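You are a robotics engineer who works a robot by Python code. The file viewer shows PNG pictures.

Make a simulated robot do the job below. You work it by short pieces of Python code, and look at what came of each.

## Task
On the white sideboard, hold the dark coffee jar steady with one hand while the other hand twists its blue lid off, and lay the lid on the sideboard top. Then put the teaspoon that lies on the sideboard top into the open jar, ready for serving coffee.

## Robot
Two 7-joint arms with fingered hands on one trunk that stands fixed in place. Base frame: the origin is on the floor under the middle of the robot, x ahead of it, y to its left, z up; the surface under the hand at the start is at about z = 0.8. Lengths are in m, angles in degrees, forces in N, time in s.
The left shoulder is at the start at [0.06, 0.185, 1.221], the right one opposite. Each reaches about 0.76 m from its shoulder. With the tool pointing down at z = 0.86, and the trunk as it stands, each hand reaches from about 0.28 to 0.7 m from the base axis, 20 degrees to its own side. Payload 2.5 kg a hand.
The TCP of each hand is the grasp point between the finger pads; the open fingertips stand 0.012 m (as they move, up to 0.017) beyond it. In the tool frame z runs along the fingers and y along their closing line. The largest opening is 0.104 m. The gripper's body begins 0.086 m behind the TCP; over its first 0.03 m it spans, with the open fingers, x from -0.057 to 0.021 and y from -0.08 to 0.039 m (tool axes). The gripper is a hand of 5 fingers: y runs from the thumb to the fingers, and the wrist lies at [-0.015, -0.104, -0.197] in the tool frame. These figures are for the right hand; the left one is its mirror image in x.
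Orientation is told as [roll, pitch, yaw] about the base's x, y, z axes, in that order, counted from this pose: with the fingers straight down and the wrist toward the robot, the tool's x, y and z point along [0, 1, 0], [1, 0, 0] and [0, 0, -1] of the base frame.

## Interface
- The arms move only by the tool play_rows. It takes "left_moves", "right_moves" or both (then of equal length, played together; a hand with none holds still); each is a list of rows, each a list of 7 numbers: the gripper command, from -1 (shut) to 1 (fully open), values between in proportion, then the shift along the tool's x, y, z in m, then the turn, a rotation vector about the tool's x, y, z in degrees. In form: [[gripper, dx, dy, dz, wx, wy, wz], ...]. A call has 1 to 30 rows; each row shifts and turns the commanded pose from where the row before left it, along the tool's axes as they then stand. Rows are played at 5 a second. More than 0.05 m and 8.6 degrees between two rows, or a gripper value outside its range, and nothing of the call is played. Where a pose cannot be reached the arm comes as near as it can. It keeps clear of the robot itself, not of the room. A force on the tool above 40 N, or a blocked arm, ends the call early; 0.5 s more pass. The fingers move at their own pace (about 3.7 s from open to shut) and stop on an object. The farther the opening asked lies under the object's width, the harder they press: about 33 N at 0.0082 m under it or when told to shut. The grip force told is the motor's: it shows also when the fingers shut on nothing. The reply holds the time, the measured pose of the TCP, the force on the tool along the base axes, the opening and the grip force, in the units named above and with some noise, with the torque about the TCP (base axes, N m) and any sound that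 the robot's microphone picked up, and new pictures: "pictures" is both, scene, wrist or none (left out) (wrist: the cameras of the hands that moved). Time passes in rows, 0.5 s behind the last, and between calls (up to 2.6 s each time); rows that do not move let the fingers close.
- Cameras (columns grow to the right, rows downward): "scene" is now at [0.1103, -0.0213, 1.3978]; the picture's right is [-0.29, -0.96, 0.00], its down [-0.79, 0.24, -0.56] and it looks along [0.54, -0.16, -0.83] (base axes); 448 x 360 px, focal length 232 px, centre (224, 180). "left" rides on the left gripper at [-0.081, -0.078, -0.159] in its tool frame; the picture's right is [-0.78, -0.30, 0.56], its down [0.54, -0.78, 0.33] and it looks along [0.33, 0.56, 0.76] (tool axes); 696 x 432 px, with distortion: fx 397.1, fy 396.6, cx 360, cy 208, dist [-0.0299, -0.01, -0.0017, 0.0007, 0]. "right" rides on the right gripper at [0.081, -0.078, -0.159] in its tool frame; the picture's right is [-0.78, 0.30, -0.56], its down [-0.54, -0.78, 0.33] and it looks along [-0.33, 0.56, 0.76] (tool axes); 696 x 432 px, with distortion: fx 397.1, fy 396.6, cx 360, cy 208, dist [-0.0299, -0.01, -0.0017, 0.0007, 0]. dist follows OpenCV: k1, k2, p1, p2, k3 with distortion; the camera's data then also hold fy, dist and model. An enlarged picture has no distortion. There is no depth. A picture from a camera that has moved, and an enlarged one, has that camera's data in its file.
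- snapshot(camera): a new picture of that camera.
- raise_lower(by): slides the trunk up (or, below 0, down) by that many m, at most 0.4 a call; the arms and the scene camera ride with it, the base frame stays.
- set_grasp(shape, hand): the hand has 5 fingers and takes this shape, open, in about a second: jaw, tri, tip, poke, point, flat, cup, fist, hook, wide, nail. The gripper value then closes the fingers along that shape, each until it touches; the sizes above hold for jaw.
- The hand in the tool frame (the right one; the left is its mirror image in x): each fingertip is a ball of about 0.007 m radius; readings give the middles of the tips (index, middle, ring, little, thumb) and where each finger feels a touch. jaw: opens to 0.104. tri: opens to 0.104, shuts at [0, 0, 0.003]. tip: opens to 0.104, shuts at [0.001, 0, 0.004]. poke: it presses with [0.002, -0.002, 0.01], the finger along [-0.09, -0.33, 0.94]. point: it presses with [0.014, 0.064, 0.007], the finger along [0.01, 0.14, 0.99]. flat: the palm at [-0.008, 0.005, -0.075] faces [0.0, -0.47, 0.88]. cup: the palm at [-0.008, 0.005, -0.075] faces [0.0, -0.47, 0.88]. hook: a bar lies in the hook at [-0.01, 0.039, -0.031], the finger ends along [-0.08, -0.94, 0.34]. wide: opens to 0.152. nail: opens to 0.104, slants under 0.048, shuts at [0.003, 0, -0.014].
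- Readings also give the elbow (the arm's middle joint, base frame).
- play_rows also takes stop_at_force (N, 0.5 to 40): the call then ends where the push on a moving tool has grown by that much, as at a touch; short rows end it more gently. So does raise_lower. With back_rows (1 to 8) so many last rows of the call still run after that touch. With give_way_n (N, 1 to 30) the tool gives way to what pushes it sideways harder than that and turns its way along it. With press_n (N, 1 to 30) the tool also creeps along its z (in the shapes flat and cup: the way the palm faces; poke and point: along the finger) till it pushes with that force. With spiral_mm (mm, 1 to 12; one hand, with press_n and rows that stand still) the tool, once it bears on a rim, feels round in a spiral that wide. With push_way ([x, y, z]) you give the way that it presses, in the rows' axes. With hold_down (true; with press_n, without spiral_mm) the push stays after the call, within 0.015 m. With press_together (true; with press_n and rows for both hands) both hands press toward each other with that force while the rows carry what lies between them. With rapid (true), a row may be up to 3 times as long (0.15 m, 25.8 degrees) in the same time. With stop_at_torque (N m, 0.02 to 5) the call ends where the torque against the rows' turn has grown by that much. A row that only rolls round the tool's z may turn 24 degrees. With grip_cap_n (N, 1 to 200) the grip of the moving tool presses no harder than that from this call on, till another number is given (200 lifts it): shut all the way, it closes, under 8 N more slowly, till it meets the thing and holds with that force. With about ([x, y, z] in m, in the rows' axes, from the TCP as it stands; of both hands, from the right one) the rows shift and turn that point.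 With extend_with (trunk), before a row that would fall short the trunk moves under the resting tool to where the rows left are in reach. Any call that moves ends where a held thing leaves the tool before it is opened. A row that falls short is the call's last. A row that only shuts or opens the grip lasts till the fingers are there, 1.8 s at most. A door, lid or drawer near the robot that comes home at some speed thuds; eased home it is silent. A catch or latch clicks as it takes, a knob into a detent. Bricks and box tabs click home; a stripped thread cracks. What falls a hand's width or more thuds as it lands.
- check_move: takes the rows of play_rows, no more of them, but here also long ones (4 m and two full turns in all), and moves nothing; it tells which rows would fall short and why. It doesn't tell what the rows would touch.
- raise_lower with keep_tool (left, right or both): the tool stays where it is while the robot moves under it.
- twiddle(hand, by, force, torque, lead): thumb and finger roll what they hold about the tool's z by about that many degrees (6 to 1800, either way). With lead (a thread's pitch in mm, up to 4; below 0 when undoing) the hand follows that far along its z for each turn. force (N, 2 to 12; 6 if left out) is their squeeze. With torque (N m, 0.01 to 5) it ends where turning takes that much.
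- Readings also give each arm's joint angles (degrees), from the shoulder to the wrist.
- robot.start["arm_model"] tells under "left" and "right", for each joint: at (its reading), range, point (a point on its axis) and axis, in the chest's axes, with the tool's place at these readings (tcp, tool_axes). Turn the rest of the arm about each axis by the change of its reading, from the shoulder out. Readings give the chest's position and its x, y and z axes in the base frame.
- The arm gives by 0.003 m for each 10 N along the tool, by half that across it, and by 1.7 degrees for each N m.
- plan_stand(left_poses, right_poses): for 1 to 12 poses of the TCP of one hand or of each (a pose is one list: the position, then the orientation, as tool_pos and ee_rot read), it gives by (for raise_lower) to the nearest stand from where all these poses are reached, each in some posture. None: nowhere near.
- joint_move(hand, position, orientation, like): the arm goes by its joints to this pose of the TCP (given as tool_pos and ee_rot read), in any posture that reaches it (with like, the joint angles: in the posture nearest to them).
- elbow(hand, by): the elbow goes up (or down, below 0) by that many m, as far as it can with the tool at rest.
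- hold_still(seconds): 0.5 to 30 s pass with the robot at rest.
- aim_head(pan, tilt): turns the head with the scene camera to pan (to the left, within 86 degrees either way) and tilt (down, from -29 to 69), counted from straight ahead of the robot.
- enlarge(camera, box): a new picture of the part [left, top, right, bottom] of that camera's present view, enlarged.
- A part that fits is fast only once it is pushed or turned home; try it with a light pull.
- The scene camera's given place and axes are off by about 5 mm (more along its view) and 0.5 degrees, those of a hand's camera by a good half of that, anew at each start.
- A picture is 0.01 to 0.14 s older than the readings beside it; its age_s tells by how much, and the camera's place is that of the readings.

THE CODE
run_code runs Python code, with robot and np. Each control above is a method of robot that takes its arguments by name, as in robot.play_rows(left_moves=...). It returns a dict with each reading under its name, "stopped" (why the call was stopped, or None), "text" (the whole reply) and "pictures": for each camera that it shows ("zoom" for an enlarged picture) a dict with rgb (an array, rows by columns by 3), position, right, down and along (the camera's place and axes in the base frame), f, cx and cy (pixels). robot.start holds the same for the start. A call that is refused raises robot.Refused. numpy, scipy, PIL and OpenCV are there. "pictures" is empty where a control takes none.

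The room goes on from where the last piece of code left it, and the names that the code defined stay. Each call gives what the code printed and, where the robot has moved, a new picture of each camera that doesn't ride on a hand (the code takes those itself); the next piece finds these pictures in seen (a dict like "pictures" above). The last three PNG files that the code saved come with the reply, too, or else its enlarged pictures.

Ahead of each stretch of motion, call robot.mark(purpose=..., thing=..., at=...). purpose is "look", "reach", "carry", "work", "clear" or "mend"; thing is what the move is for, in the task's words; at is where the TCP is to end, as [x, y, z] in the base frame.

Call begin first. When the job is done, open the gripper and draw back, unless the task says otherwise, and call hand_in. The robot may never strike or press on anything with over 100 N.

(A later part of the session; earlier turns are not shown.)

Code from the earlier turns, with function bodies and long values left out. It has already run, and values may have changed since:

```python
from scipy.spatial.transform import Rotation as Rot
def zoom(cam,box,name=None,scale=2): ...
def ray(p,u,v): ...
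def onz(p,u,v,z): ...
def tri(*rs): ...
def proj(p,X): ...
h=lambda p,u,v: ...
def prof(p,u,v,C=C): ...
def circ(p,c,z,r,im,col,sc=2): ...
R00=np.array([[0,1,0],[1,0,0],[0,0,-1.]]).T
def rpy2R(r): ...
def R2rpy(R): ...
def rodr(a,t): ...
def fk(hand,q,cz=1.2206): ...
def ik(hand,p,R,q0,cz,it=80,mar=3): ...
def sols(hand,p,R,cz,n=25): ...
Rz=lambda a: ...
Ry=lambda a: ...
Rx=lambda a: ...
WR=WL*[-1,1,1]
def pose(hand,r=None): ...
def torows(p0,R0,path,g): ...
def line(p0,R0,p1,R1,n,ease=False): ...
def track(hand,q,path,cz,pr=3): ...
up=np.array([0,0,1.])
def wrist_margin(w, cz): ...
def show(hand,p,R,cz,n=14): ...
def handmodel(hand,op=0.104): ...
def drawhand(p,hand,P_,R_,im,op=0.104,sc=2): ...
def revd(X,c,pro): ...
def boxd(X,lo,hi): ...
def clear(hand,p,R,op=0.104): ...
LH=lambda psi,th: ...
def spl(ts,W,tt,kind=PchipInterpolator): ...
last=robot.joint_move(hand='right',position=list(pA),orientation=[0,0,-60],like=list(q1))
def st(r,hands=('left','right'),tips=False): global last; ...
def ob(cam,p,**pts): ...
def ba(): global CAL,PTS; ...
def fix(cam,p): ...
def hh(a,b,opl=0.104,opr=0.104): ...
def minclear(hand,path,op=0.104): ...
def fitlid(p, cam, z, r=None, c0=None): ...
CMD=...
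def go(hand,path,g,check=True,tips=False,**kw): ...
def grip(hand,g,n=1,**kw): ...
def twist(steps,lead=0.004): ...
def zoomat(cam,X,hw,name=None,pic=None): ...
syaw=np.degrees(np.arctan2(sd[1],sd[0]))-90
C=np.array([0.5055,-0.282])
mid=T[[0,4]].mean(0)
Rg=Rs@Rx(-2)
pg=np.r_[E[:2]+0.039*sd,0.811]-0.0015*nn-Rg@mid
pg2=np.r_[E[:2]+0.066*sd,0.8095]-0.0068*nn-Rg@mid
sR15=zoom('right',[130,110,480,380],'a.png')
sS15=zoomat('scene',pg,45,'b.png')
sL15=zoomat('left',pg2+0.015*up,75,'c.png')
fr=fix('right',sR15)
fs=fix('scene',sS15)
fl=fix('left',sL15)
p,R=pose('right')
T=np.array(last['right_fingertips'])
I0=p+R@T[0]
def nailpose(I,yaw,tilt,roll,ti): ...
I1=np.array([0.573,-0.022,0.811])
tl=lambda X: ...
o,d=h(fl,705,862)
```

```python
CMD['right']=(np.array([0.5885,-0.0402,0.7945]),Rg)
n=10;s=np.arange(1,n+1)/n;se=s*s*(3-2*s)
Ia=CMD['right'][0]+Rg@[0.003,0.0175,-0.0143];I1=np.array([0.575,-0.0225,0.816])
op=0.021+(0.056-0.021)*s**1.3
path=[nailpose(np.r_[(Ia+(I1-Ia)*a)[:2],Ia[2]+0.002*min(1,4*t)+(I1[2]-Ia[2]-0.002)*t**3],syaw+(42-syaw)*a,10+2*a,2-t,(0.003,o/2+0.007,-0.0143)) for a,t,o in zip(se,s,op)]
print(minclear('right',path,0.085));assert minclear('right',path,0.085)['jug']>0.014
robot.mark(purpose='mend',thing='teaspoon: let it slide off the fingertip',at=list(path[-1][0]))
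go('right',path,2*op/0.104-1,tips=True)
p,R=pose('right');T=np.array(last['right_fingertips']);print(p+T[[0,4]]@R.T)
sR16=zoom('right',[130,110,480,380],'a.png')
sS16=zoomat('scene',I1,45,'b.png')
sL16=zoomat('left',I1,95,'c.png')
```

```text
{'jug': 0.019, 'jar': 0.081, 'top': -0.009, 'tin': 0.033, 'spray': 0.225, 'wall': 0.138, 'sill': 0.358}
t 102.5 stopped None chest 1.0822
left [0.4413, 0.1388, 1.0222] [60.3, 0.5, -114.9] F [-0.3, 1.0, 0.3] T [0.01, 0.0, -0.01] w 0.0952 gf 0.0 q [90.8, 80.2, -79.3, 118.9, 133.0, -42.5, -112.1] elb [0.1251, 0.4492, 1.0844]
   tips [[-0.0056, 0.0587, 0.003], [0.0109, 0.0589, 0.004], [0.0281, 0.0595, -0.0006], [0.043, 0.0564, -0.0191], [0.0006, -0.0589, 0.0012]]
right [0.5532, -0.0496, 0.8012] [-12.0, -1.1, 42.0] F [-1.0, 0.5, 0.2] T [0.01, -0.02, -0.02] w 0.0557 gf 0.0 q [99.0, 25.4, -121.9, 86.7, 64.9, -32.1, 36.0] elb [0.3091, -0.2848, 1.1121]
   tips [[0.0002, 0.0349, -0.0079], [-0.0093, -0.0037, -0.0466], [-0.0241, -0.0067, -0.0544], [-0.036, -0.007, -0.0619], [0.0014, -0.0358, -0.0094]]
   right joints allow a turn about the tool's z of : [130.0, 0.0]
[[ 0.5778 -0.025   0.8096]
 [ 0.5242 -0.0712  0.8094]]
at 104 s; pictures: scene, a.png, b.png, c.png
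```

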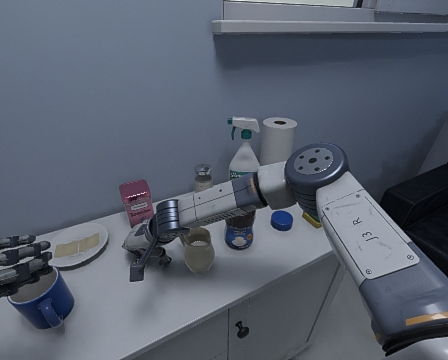

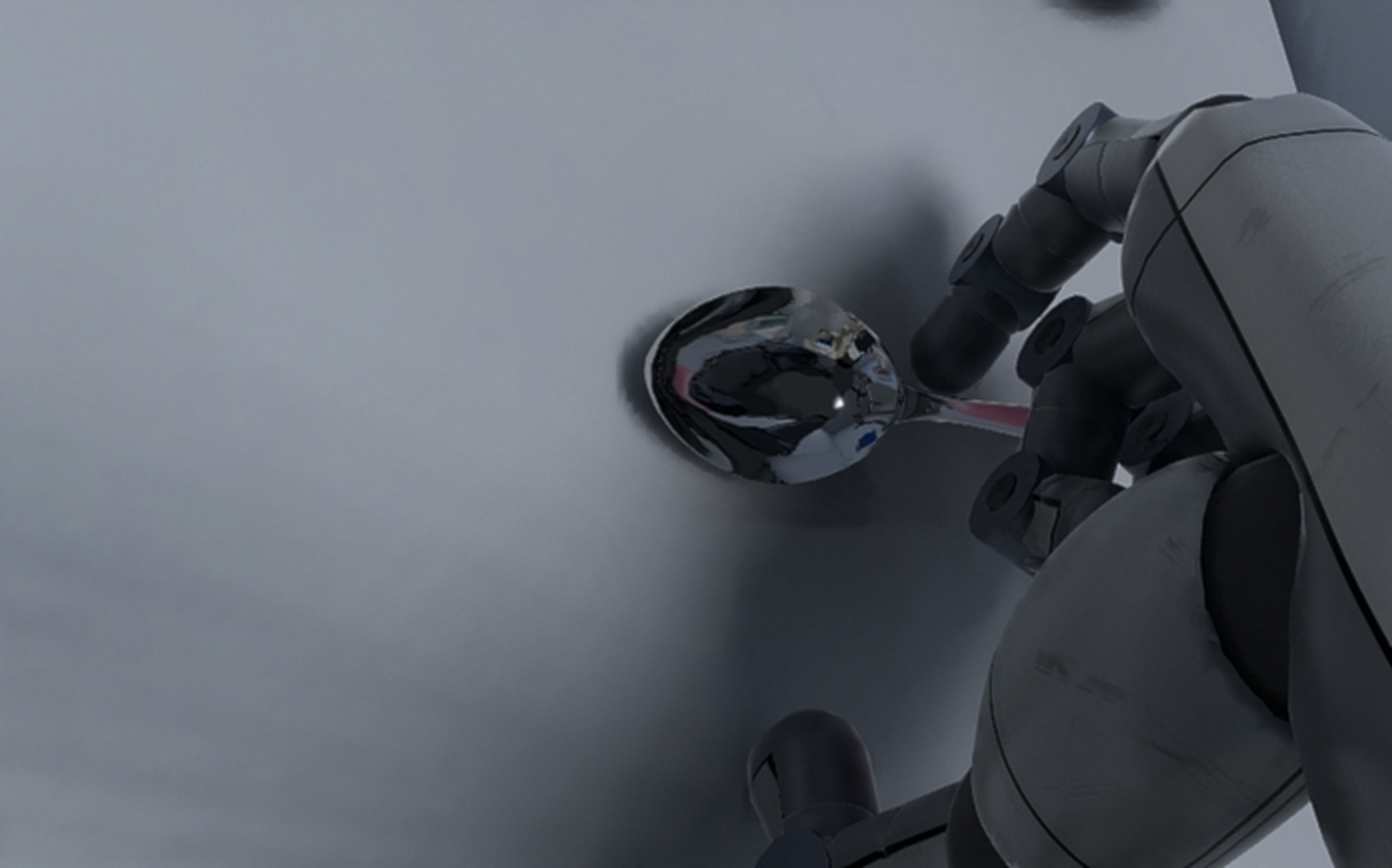

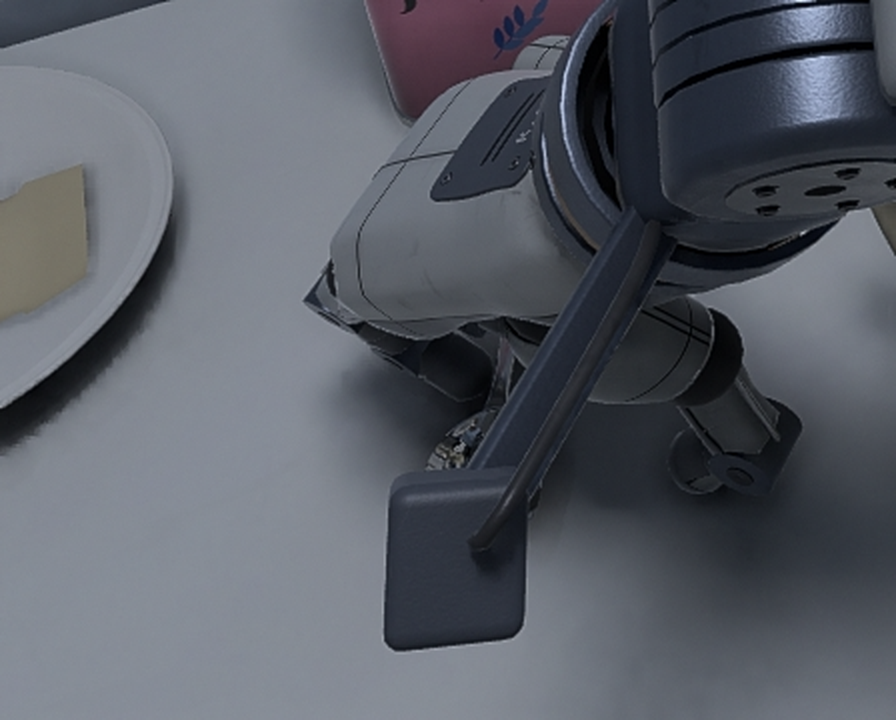

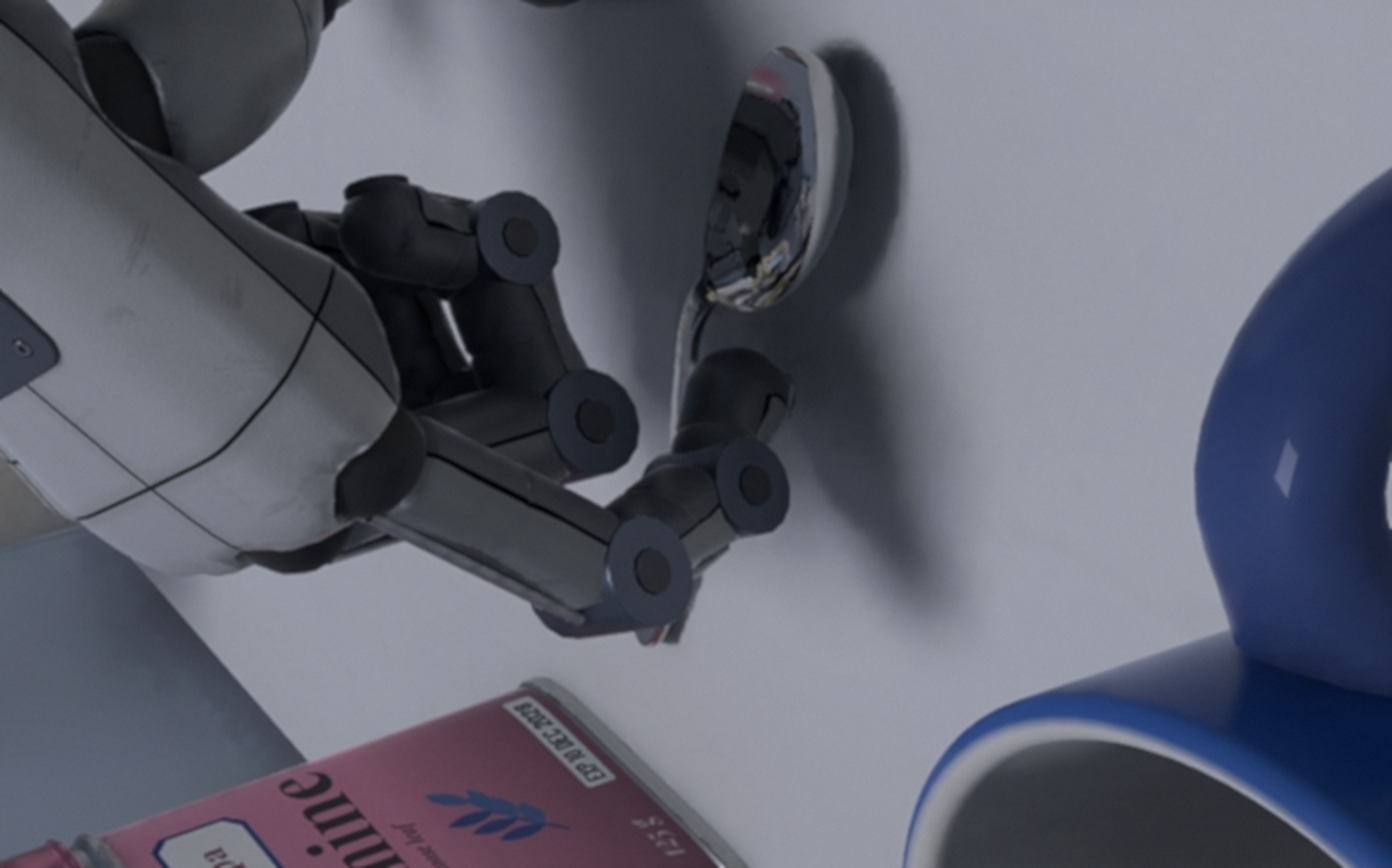

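```python
fr=fix('right',sR16);fs=fix('scene',sS16);fl=fix('left',sL16)
N3=tri(h(fr,922,404),h(fl,699,300));T3=tri(h(fr,645,372),h(fl,786,48));print(N3,T3)
print('idx',tri(h(fr,950,354),h(fl,738,398)))
E3=onz(fl,652/2,645/2,0.8022);print(E3,np.linalg.norm(E3-N3[0]),np.linalg.norm(E3-T3[0]))
print(onz(fr,922/2,404/2,0.8125),onz(fr,645/2,372/2,0.811),onz(fr,1025/2,421/2,0.808))
for a,b in((E3,N3[0]),(E3,T3[0]),(N3[0],T3[0])): d=a-b;print(np.degrees(np.arctan2(d[1],d[0])))
```

```text
(array([ 0.5634, -0.0312,  0.8109]), [0.0008270613689100973, 0.000827061368909984]) (array([ 0.5149, -0.015 ,  0.8093]), [0.00042807569821754767, 0.0004280756982174867])
idx (array([ 0.5782, -0.0252,  0.808 ]), [0.00029964989509146354, 0.00029964989509145807])
[ 0.648  -0.0543  0.8022] 0.08814924390610812 0.13895918197609985
[ 0.5629 -0.0312  0.8125] [ 0.5142 -0.0151  0.811 ] [ 0.5936 -0.0408  0.808 ]
-15.242496224458161
-16.432866364351103
-18.476221321217114
at 104 s; pictures: none, as the robot has not moved
```

```python
hd_=np.radians(-16.7);hv=np.array([np.cos(hd_),np.sin(hd_),0]);hn=np.array([-hv[1],hv[0],0]);NK=np.array([0.563,-0.0312,0])
G=NK+0.048*hv+0.0008*hn;yaw3=72
R3=Rz(yaw3)@R00@Ry(-10)@Rx(-1.5);pg3=np.r_[G[:2],0.8105]-R3@mid
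p,R=CMD['right'];n=13;s=np.arange(1,n+1)/n;se=s*s*(3-2*s);sl=np.clip(s*1.35,0,1);sl=sl*sl*(3-2*sl)
d=pg3-p;zz=spl([0,.25,.6,1],[p[2],0.803,0.802,pg3[2]],s)
path=[(np.r_[(p+hv*(d@hv)*a+hn*(d@hn)*b)[:2],z],Rz(42+(yaw3-42)*a)@R00@Ry(-12+2*a)@Rx(-1-0.5*a)) for a,b,z in zip(se,sl,zz)]
op=0.056+(0.019-0.056)*sl
for (pp,RR),o in zip(path,op): print(round(o,3),round((pp+RR@[0.002,o/2+0.007,-0.012]-NK)@hn,4),round((pp+RR@[0.002,-o/2-0.007,-0.012]-NK)@hn,4),{k:v for k,v in clear('right',pp,RR,o+0.025).items() if k in('jug','tin')})
print(np.linalg.norm(pg3+R3@WR-[0.06,-0.185,1.081]))
mc=[clear('right',pp,RR,o+0.01) for (pp,RR),o in zip(path,op)];assert min(c['jug'] for c in mc)>0.014 and min(c['tin'] for c in mc)>0.01
robot.mark(purpose='mend',thing='teaspoon: pinch the handle anew',at=list(pg3))
go('right',path,2*op/0.104-1)
assert last['stopped'] is None
pw=list(map(float,R3.T@-up));g_=2*0.019/0.104-1
st(robot.play_rows(right_moves=[[g_,0,0,0,0,0,0]]*5,press_n=3,push_way=pw),['right'],True)
sR17=zoom('right',[200,170,480,400],'a.png')
sS17=zoomat('scene',pg3,40,'b.png')
sL17=zoomat('left',pg3+0.015*up,60,'c.png')
```

```text
0.055 0.0114 -0.0479 {'jug': 0.026, 'tin': 0.061}
0.052 0.0121 -0.0454 {'jug': 0.026, 'tin': 0.059}
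0.047 0.0132 -0.0416 {'jug': 0.027, 'tin': 0.055}
0.042 0.0143 -0.0368 {'jug': 0.028, 'tin': 0.051}
0.036 0.0154 -0.0316 {'jug': 0.029, 'tin': 0.046}
0.031 0.0162 -0.0264 {'jug': 0.027, 'tin': 0.04}
0.026 0.0169 -0.0216 {'jug': 0.027, 'tin': 0.035}
0.022 0.0173 -0.0179 {'jug': 0.027, 'tin': 0.029}
0.019 0.0174 -0.0157 {'jug': 0.028, 'tin': 0.024}
0.019 0.0173 -0.0155 {'jug': 0.029, 'tin': 0.02}
0.019 0.0172 -0.0157 {'jug': 0.03, 'tin': 0.017}
0.019 0.0171 -0.0159 {'jug': 0.031, 'tin': 0.015}
0.019 0.0171 -0.0159 {'jug': 0.03, 'tin': 0.014}
0.5121153937748828
t 107.3 stopped None chest 1.0814
left [0.4412, 0.1387, 1.0223] [60.3, 0.5, -114.9] F [0.4, -0.1, 0.1] T [0.0, -0.02, 0.01] w 0.0952 gf 0.1 q [90.9, 80.2, -79.2, 118.8, 133.0, -42.6, -111.9] elb [0.1231, 0.4491, 1.0845]
right [0.6141, -0.046, 0.7958] [-10.1, -1.4, 72.5] F [0.9, 0.0, 0.1] T [0.01, 0.0, 0.01] w 0.019 gf 0.0 q [81.2, 15.1, -94.6, 40.3, 118.1, -48.4, -63.3] elb [0.3261, -0.2368, 1.0381]
   right joints allow a turn about the tool's z of : [20.0, -10.0]
t 108.5 stopped None chest 1.0814
right [0.613, -0.0465, 0.7938] [-10.2, -1.5, 72.3] F [0.3, 0.5, 3.4] T [0.02, 0.01, -0.01] w 0.0194 gf 0.0 q [80.9, 14.9, -94.4, 39.9, 118.1, -48.3, -63.6] elb [0.322, -0.2358, 1.0384]
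   tips [[0.003, 0.017, -0.0145], [-0.0093, -0.0037, -0.0466], [-0.0241, -0.0067, -0.0544], [-0.037, -0.0081, -0.0624], [0.0021, -0.0169, -0.0149]]
   left_mean force : [0.07, 0.1, -0.37]
   right_mean force : [-0.18, 0.13, 1.91]
   right_touch : [[0.0059, 0.0135, -0.0065], None, None, None, [0.0069, -0.0153, -0.0072]]
   right joints allow a turn about the tool's z of : [20.0, -10.0]
at 110 s; pictures: scene, a.png, b.png, c.png
```

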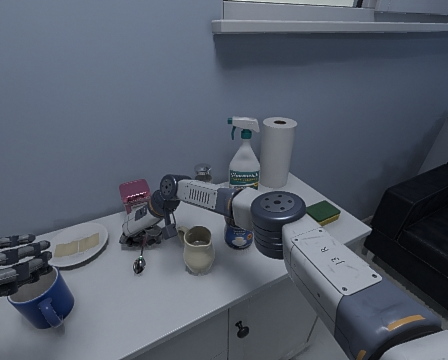

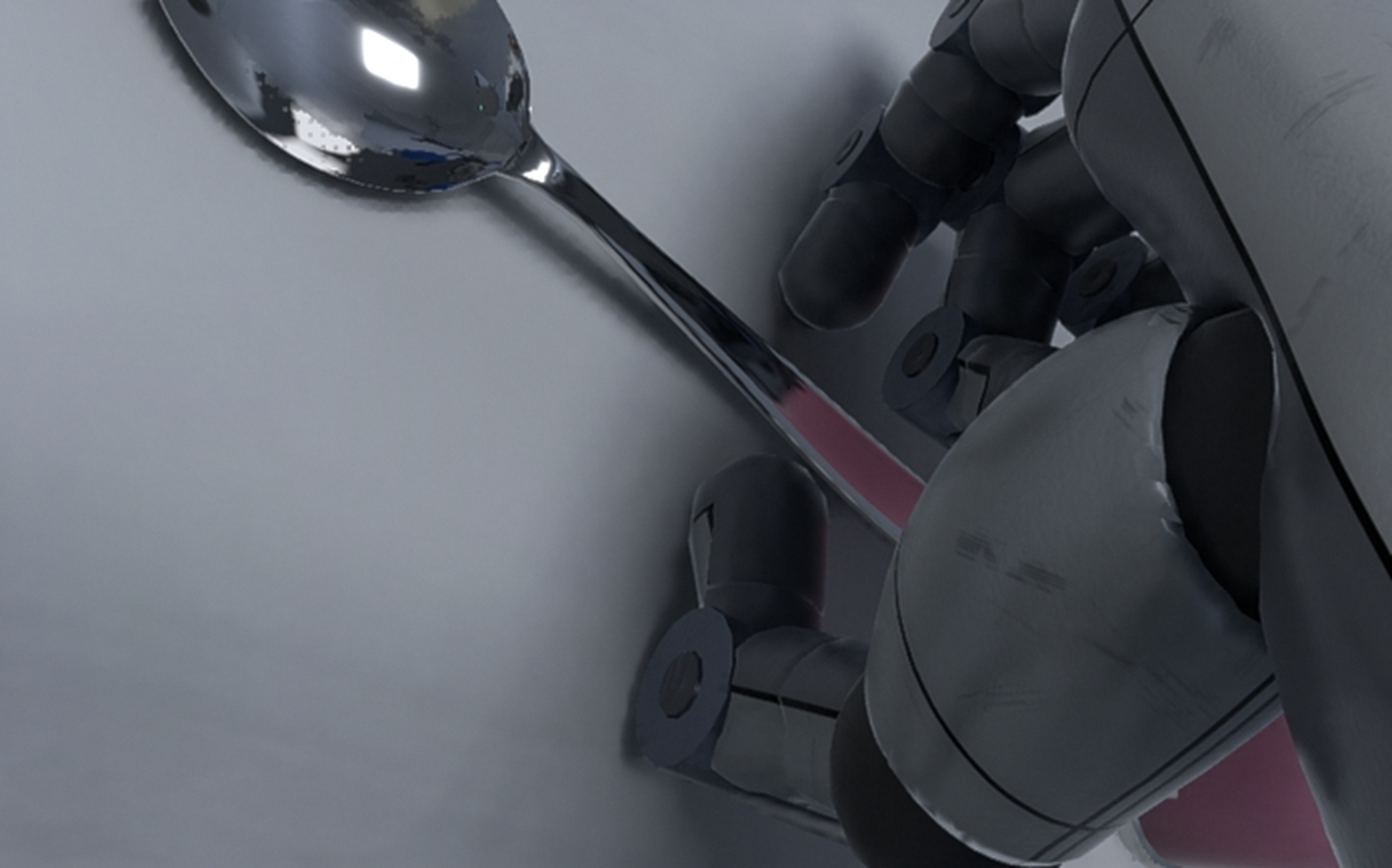

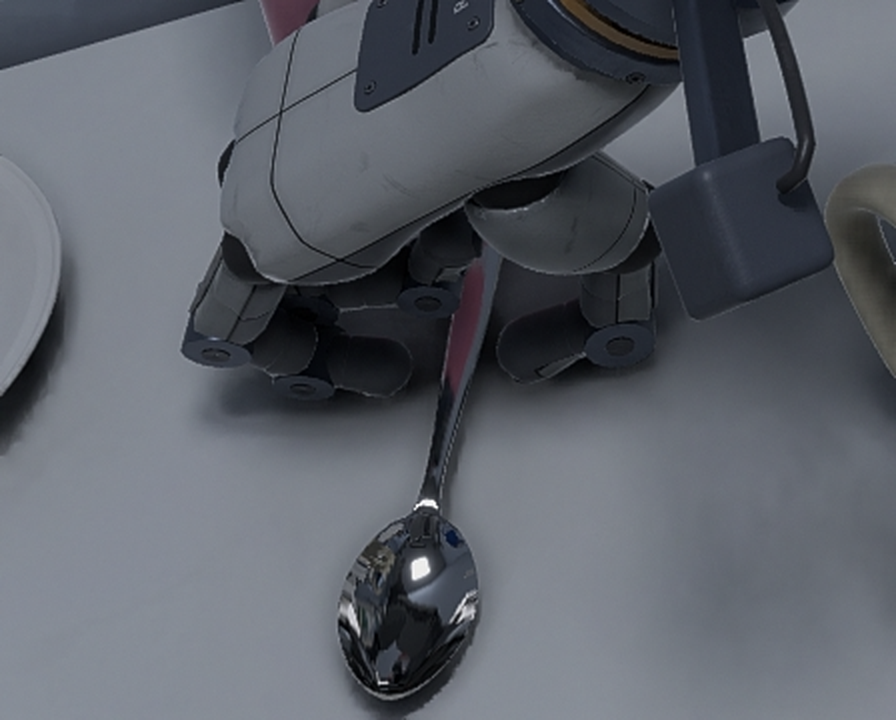

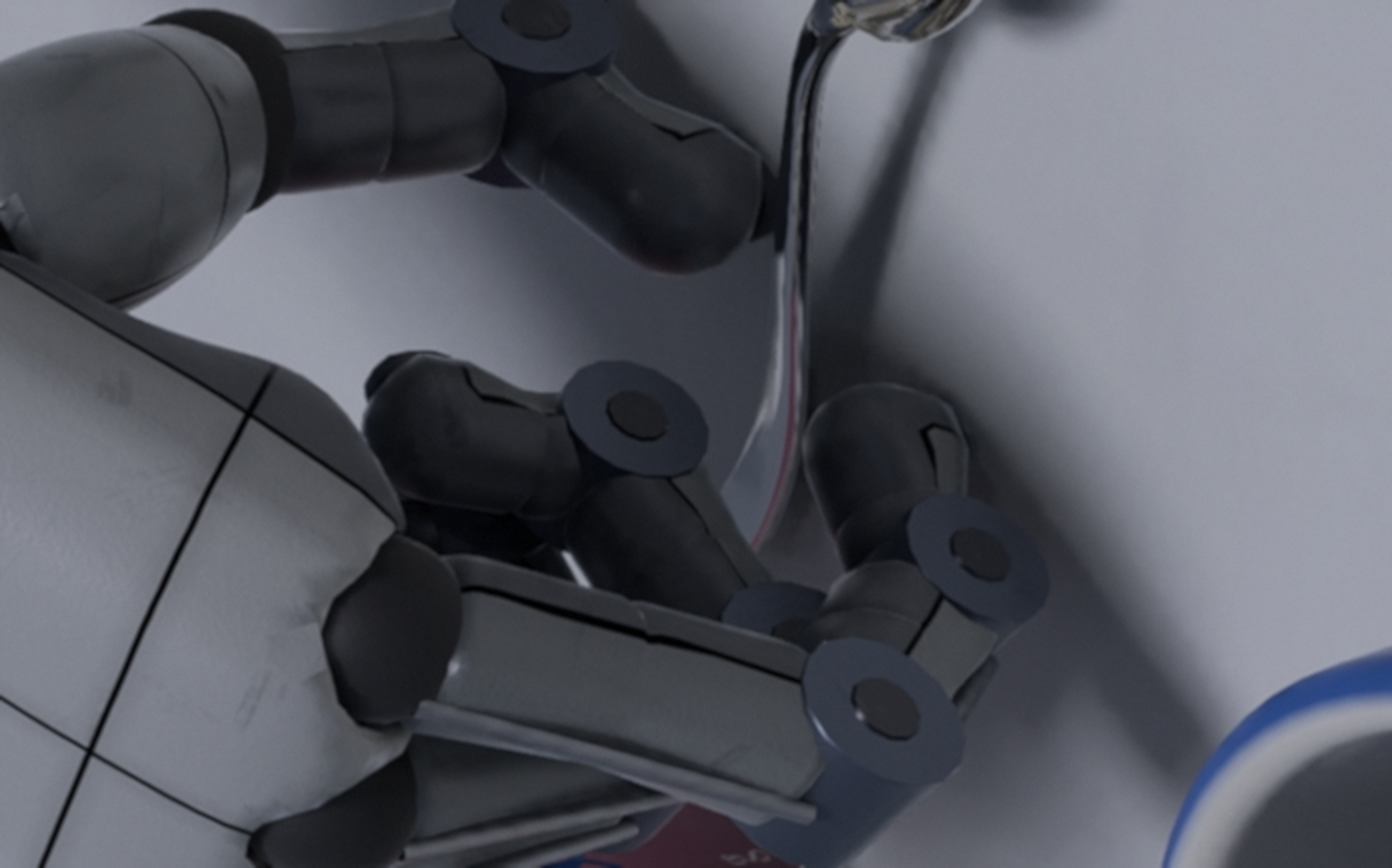

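```python
st(robot.play_rows(right_moves=[[-1,0,0,0,0,0,0]]*2,press_n=3,push_way=pw,grip_cap_n=5),['right'],True)
sR18=zoom('right',[200,170,480,400],'a.png')
sS18=zoomat('scene',pg3,40,'b.png')
sL18=zoomat('left',pg3+0.015*up,60,'c.png')
```

```text
t 113.7 stopped None chest 1.0814
right [0.6129, -0.0465, 0.7933] [-10.1, -1.5, 72.3] F [-1.1, 0.7, 2.6] T [0.02, -0.02, 0.0] w 0.0049 gf 5.2 q [80.9, 14.9, -94.4, 39.9, 118.1, -48.3, -63.6] elb [0.322, -0.2358, 1.0384]
   tips [[0.0036, 0.0067, -0.015], [-0.0087, -0.0039, -0.0525], [-0.0249, -0.0074, -0.0612], [-0.0359, -0.0085, -0.067], [0.0033, -0.011, -0.016]]
   left_mean force : [-0.14, 0.31, 0.04]
   right_mean force : [0.34, 0.58, 3.05]
   right_touch : [[0.0047, 0.0046, -0.0106], None, None, None, [0.0026, -0.0064, -0.0135]]
   right joints allow a turn about the tool's z of : [20.0, -10.0]
at 115 s; pictures: scene, a.png, b.png, c.png
```

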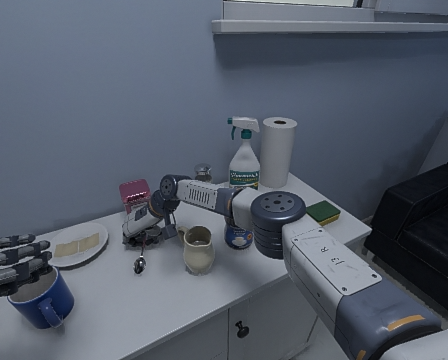

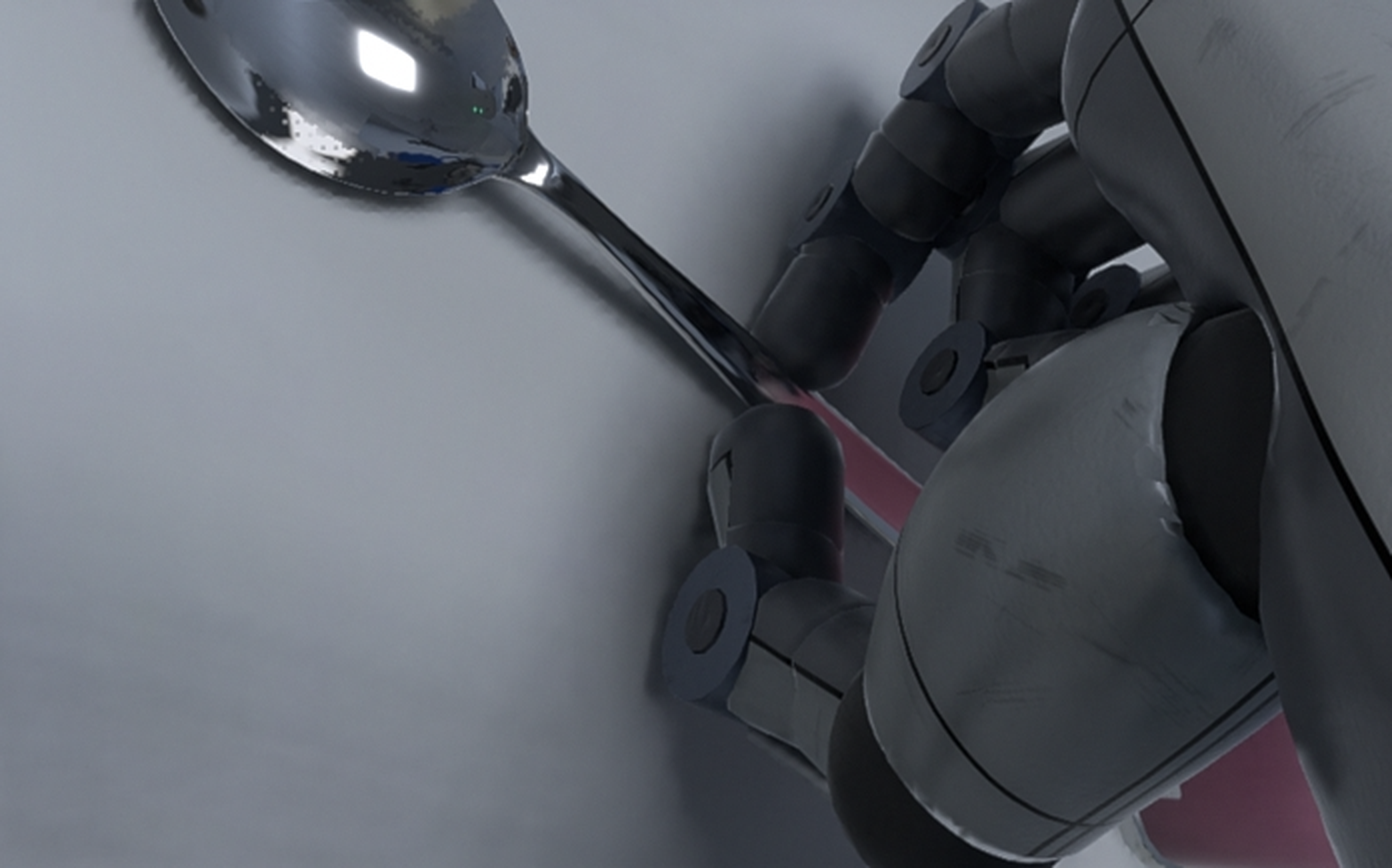

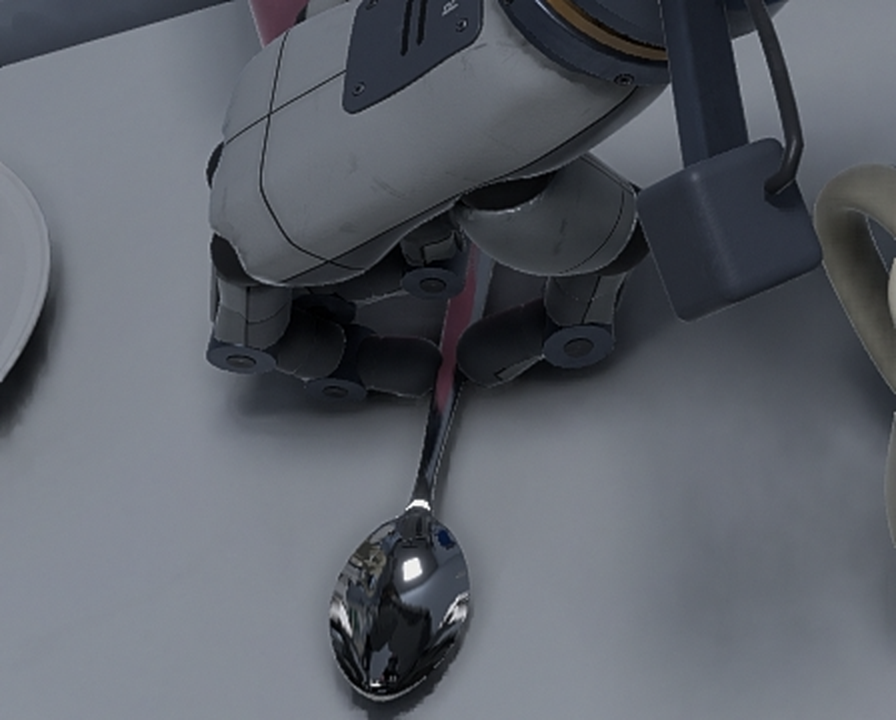

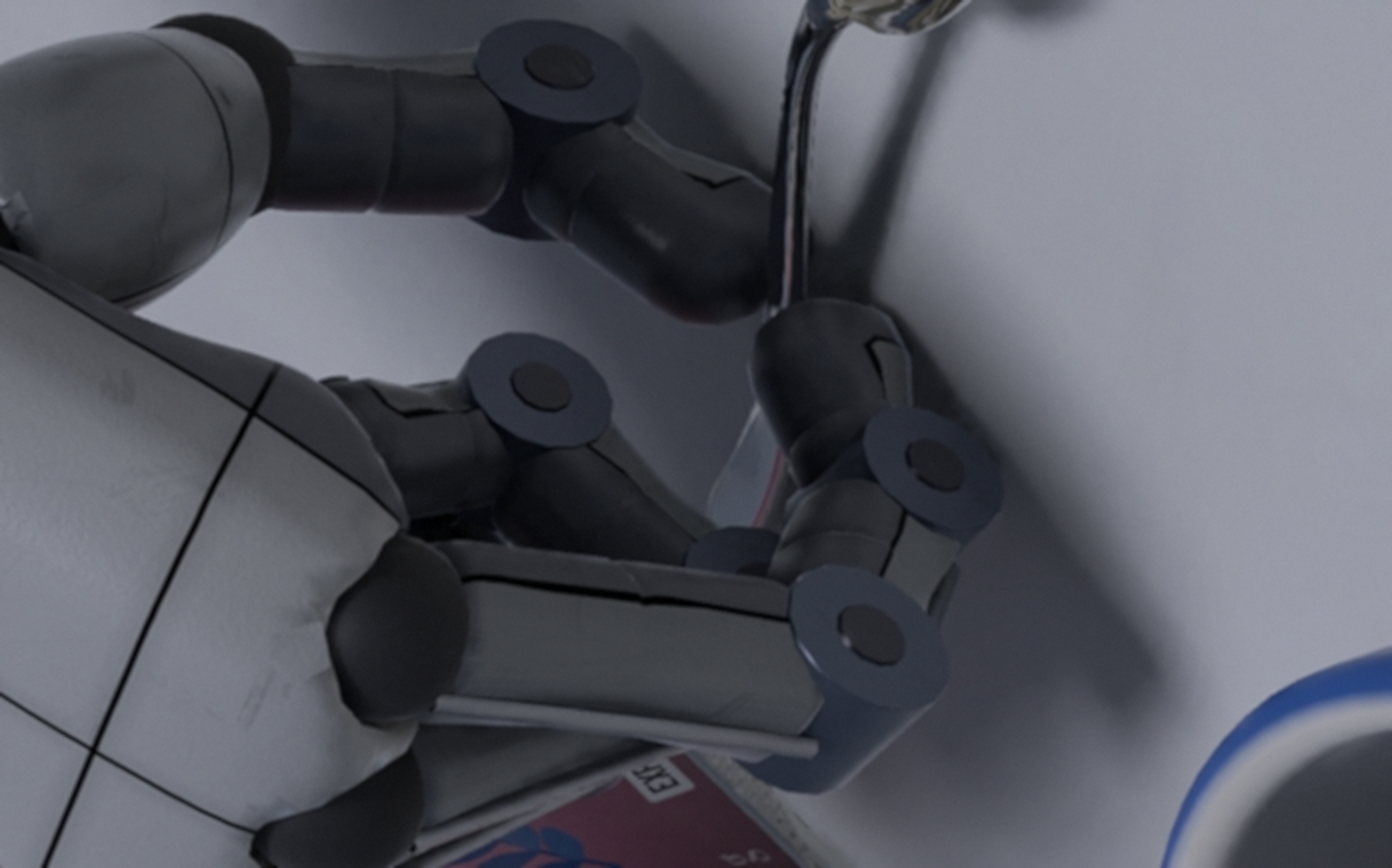

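```python
p0,_=pose('right');CMD['right']=(np.r_[0.6133,-0.0462,0.7905],R3);p0=np.r_[0.6133,-0.0462,0.7936]
ss=np.linspace(0.094,0.141,30)
BW=np.array([NK-hv*(s_-0.092)+up*(0.80+0.0095*((s_-0.116)/0.025)**2) for s_ in ss])
BWt=(BW-p0)@R3   # bowl's underside in the tool frame
print(BWt[[0,-1]])
def corot(angles):
    out=[];P_,R_=p0.copy(),R3.copy();a0=0
    for a in angles:
        for k in range(10):
            X=P_+BWt@R_.T;c=X[X[:,2].argmin()];D=Rot.from_rotvec(-hn*np.radians((a-a0)/10)).as_matrix()
            P_=c+D@(P_-c);R_=D@R_
        a0=a;out.append((P_.copy(),R_.copy()))
    return out
ANG=[0,2,5,9,13,17,20,22]
full=corot(list(range(0,71,10)))
for pp,RR in full: print(pp,np.round(R2rpy(RR)),clear('right',pp,RR,0.04),hh(pose('left'),(pp,RR)))
print(robot.check_move(right_moves=torows(*CMD['right'],full,-1))['text'])
robot.mark(purpose='carry',thing='teaspoon into the open jar',at=[*C,1.0])
go('right',corot(ANG),-1,tips=True)
sR19=zoom('right',[200,170,480,400],'a.png')
sS19=zoomat('scene',pg3,45,'b.png')
sL19=zoomat('left',pg3+0.03*up-0.03*hv,100,'c.png')
```

```text
[[ 0.0513 -0.0007 -0.023 ]
 [ 0.0972 -0.0015 -0.0333]]
[ 0.6133 -0.0462  0.7936] [-10.  -1.  72.] {'jug': 0.027, 'jar': 0.078, 'top': -0.009, 'tin': 0.015, 'spray': 0.193, 'wall': 0.122, 'sill': 0.333} 0.178
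[ 0.6132 -0.0462  0.8074] [-20.  -2.  73.] {'jug': 0.028, 'jar': 0.079, 'top': -0.007, 'tin': 0.022, 'spray': 0.217, 'wall': 0.129, 'sill': 0.348} 0.17
[ 0.6108 -0.0454  0.8221] [-30.  -2.  73.] {'jug': 0.033, 'jar': 0.088, 'top': 0.007, 'tin': 0.031, 'spray': 0.244, 'wall': 0.138, 'sill': 0.369} 0.167
[ 0.6058 -0.0439  0.8373] [-40.  -2.  73.] {'jug': 0.036, 'jar': 0.102, 'top': 0.021, 'tin': 0.042, 'spray': 0.273, 'wall': 0.149, 'sill': 0.395} 0.154
[ 0.5982 -0.0417  0.8528] [-50.  -2.  73.] {'jug': 0.038, 'jar': 0.12, 'top': 0.037, 'tin': 0.053, 'spray': 0.282, 'wall': 0.16, 'sill': 0.423} 0.141
[ 0.5881 -0.0386  0.8673] [-60.  -2.  74.] {'jug': 0.042, 'jar': 0.141, 'top': 0.051, 'tin': 0.067, 'spray': 0.289, 'wall': 0.174, 'sill': 0.45} 0.131
[ 0.5758 -0.0349  0.8797] [-70.  -2.  74.] {'jug': 0.048, 'jar': 0.156, 'top': 0.032, 'tin': 0.084, 'spray': 0.297, 'wall': 0.19, 'sill': 0.47} 0.124
[ 0.5615 -0.0307  0.8897] [-80.  -1.  74.] {'jug': 0.051, 'jar': 0.171, 'top': 0.01, 'tin': 0.103, 'spray': 0.306, 'wall': 0.208, 'sill': 0.484} 0.113
every row is in reach
right fingertips at the last pose, as now bent (base frame): [[0.549, -0.019, 0.89], [0.508, -0.018, 0.909], [0.503, -0.02, 0.927], [0.5, -0.02, 0.94], [0.543, -0.036, 0.892]]
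t 119.5 stopped None chest 1.0814
left [0.4413, 0.1387, 1.022] [60.3, 0.5, -114.9] F [-0.4, 0.4, 0.5] T [-0.03, 0.01, 0.01] w 0.0952 gf 0.0 q [90.9, 80.2, -79.2, 118.8, 133.0, -42.6, -112.0] elb [0.1231, 0.4491, 1.0845]
   tips [[-0.0056, 0.0587, 0.003], [0.0109, 0.0589, 0.004], [0.0281, 0.0595, -0.0006], [0.043, 0.0564, -0.0191], [0.0006, -0.0589, 0.0012]]
right [0.6101, -0.0445, 0.8267] [-31.9, -1.4, 72.8] F [0.5, 0.4, -1.0] T [0.02, 0.03, -0.02] w 0.0036 gf 4.9 q [95.0, 25.5, -116.4, 75.9, 82.1, -20.6, -21.3] elb [0.312, -0.2858, 1.0965]
   tips [[0.004, 0.0068, -0.0136], [-0.0079, -0.0038, -0.0565], [-0.0247, -0.0049, -0.0644], [-0.036, -0.0067, -0.0684], [0.0022, -0.0107, -0.0165]]
   right_touch : [[0.0039, 0.0006, -0.0126], None, None, None, [0.0025, -0.0064, -0.0111]]
   right joints allow a turn about the tool's z of : [0.0, 0.0]
at 121 s; pictures: scene, a.png, b.png, c.png
```

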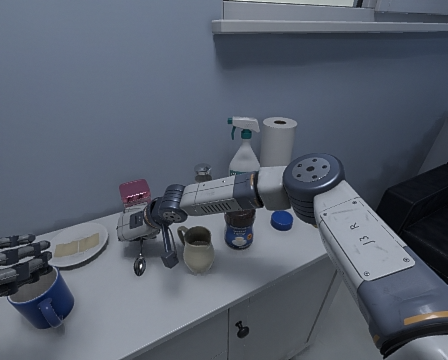

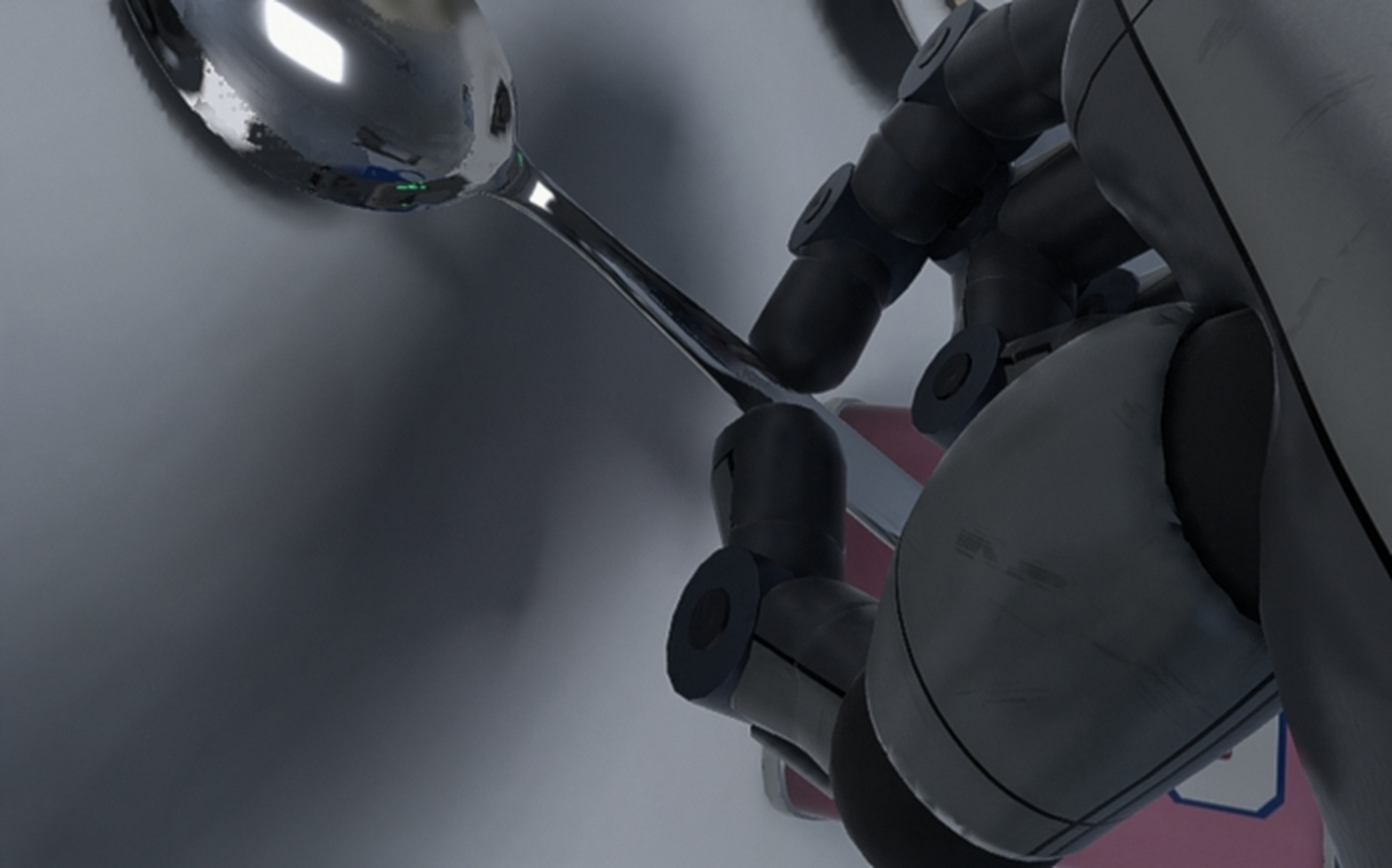

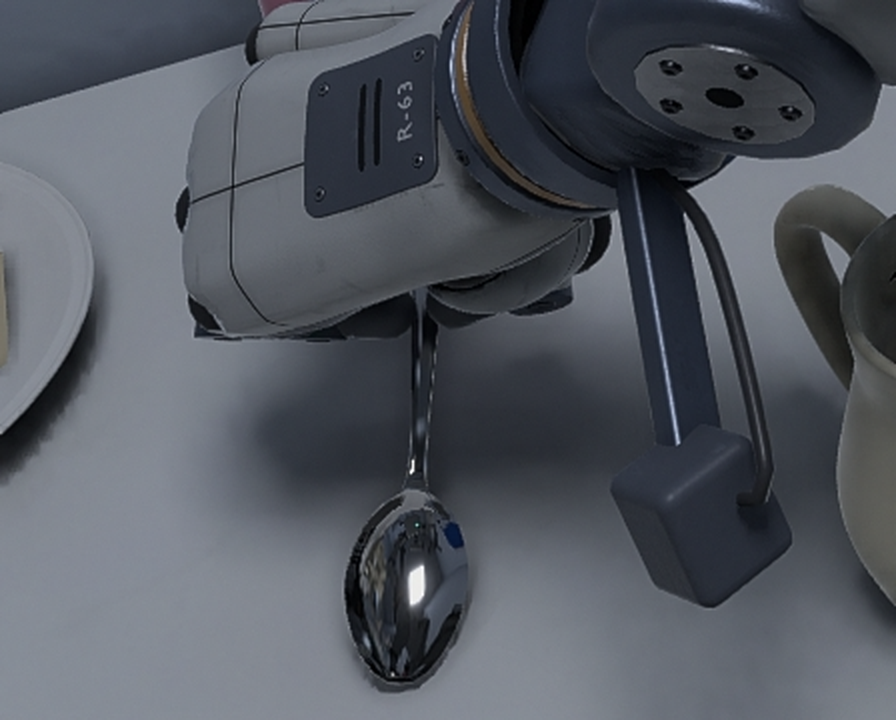

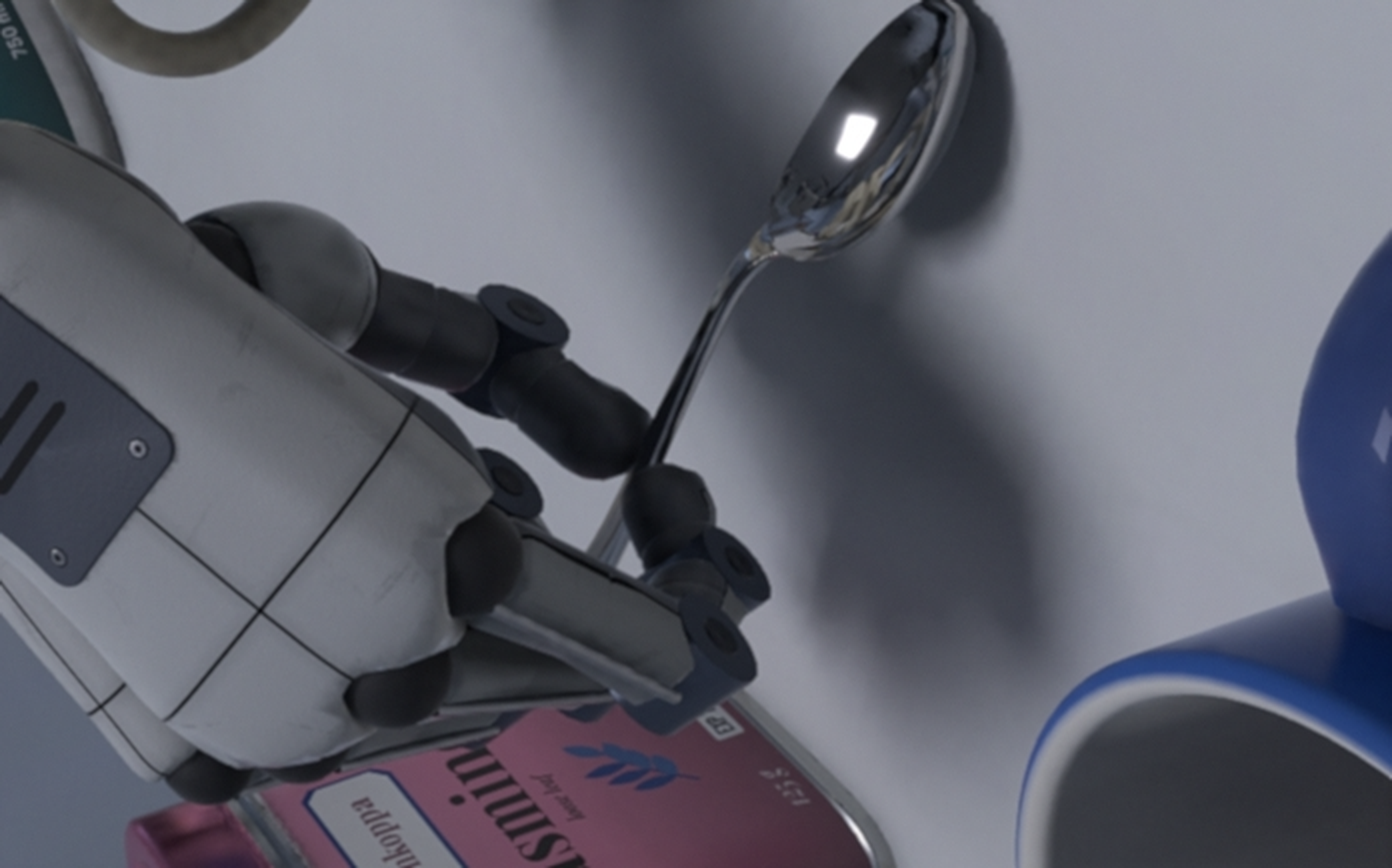

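```python
A2=[24,28,32,36,40,44,48,52,56,60]
cr=corot(ANG+A2)[len(ANG):]
P_,R_=cr[-1];tipt=np.array([0.097,-0.002,-0.031]);tp=P_+R_@tipt
ex=[]
for a,dz in[(4,0.002),(8,0.007),(12,0.014),(16,0.022),(20,0.031),(23,0.038),(25,0.043),(26,0.045)]:
    D=Rot.from_rotvec(-hn*np.radians(a)).as_matrix();ex.append((tp+D@(P_-tp)+dz*up,D@R_))
path=cr+ex;mc=minclear('right',path[3:],0.04);print(mc,min(hh(pose('left'),b) for b in path));assert mc['top']>0.015 and mc['jug']>0.025
o=track('right',last['right_joint angles'],path,1.081)
go('right',path,-1,tips=True)
sR20=zoom('right',[130,110,480,380],'a.png')
sS20=zoomat('scene',tp+0.08*up,50,'b.png')
sL20=zoomat('left',tp+0.11*up,130,'c.png')
```

```text
{'jug': 0.037, 'jar': 0.112, 'top': 0.014, 'tin': 0.048, 'spray': 0.28, 'wall': 0.155, 'sill': 0.411} 0.066
Traceback (most recent call last):
  File "code55", line 8, in <module>
    path=cr+ex;mc=minclear('right',path[3:],0.04);print(mc,min(hh(pose('left'),b) for b in path));assert mc['top']>0.015 and mc['jug']>0.025
                                                                                                         ^^^^^^^^^^^^^^^^^^^^^^^^^^^^^^^^^^^
AssertionError
at 121 s; pictures: none, as the robot has not moved
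```

```python
ex=[]
for a,dz in[(4,0.004),(8,0.012),(12,0.022),(16,0.033),(19,0.043),(22,0.052),(24,0.058),(25,0.061)]:
    D=Rot.from_rotvec(-hn*np.radians(a)).as_matrix();ex.append((tp+D@(P_-tp)+dz*up,D@R_))
path=cr+ex;mc=minclear('right',path[3:],0.04);print(mc,min(hh(pose('left'),b) for b in path));assert mc['top']>0.015 and mc['jug']>0.025
o=track('right',last['right_joint angles'],path,1.081)
go('right',path,-1,tips=True)
sR20=zoom('right',[130,110,480,380],'a.png')
sS20=zoomat('scene',tp+0.1*up,50,'b.png')
sL20=zoomat('left',tp+0.12*up,130,'c.png')
```

```text
{'jug': 0.037, 'jar': 0.112, 'top': 0.025, 'tin': 0.048, 'spray': 0.28, 'wall': 0.155, 'sill': 0.411} 0.06
2 [-42.  -2.  73.] [  92.   30. -111.   87.   44.  -25.    5.] 0.0001 elb [ 0.3  -0.3   1.08]
5 [-54.  -2.  74.] [  85.   34. -103.   97.   18.  -37.   15.] 0.0 elb [ 0.29 -0.32  1.05]
8 [-66.  -2.  74.] [  79.   35. -100.  104.   -2.  -46.   18.] 0.0 elb [ 0.29 -0.32  1.03]
11 [-78.  -2.  74.] [  75.   35. -100.  110.  -17.  -55.   19.] 0.0 elb [ 0.28 -0.32  1.02]
14 [-89.  -1.  75.] [  75.   35. -101.  115.  -27.  -63.   16.] 0.0 elb [ 0.28 -0.32  1.02]
17 [-95.  -1.  75.] [  75.   35. -102.  117.  -32.  -66.   13.] 0.0 elb [ 0.28 -0.32  1.02]
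t 126.1 stopped stopped in row 13 (right hand): the held thing left the tool; the commanded pose is now the measured one chest 1.081
left [0.4411, 0.1387, 1.0217] [60.3, 0.5, -114.9] F [-0.1, -0.4, 0.2] T [0.0, 0.02, -0.02] w 0.0952 gf 0.1 q [90.9, 80.2, -79.2, 118.8, 133.0, -42.6, -111.8] elb [0.1231, 0.4491, 1.0845]
   tips [[-0.0056, 0.0587, 0.003], [0.0109, 0.0589, 0.004], [0.0281, 0.0595, -0.0006], [0.043, 0.0564, -0.0191], [0.0006, -0.0589, 0.0012]]
right [0.5605, -0.0292, 0.9098] [-80.2, -1.6, 74.2] F [0.7, 0.0, -0.1] T [0.0, -0.02, -0.02] w 0.0 gf 4.1 q [76.8, 34.8, -102.2, 111.7, -18.4, -57.8, 19.4] elb [0.2843, -0.3212, 1.0237]
   tips [[0.0047, 0.0052, -0.0139], [-0.0086, -0.0037, -0.048], [-0.0253, -0.0072, -0.0559], [-0.0361, -0.008, -0.0628], [0.0029, -0.0078, -0.0151]]
   right joints allow a turn about the tool's z of : [150.0, -90.0]
   stopped in row 13 (right hand) : the held thing left the tool; the commanded pose is now the measured one
at 128 s; pictures: scene, a.png, b.png, c.png
```

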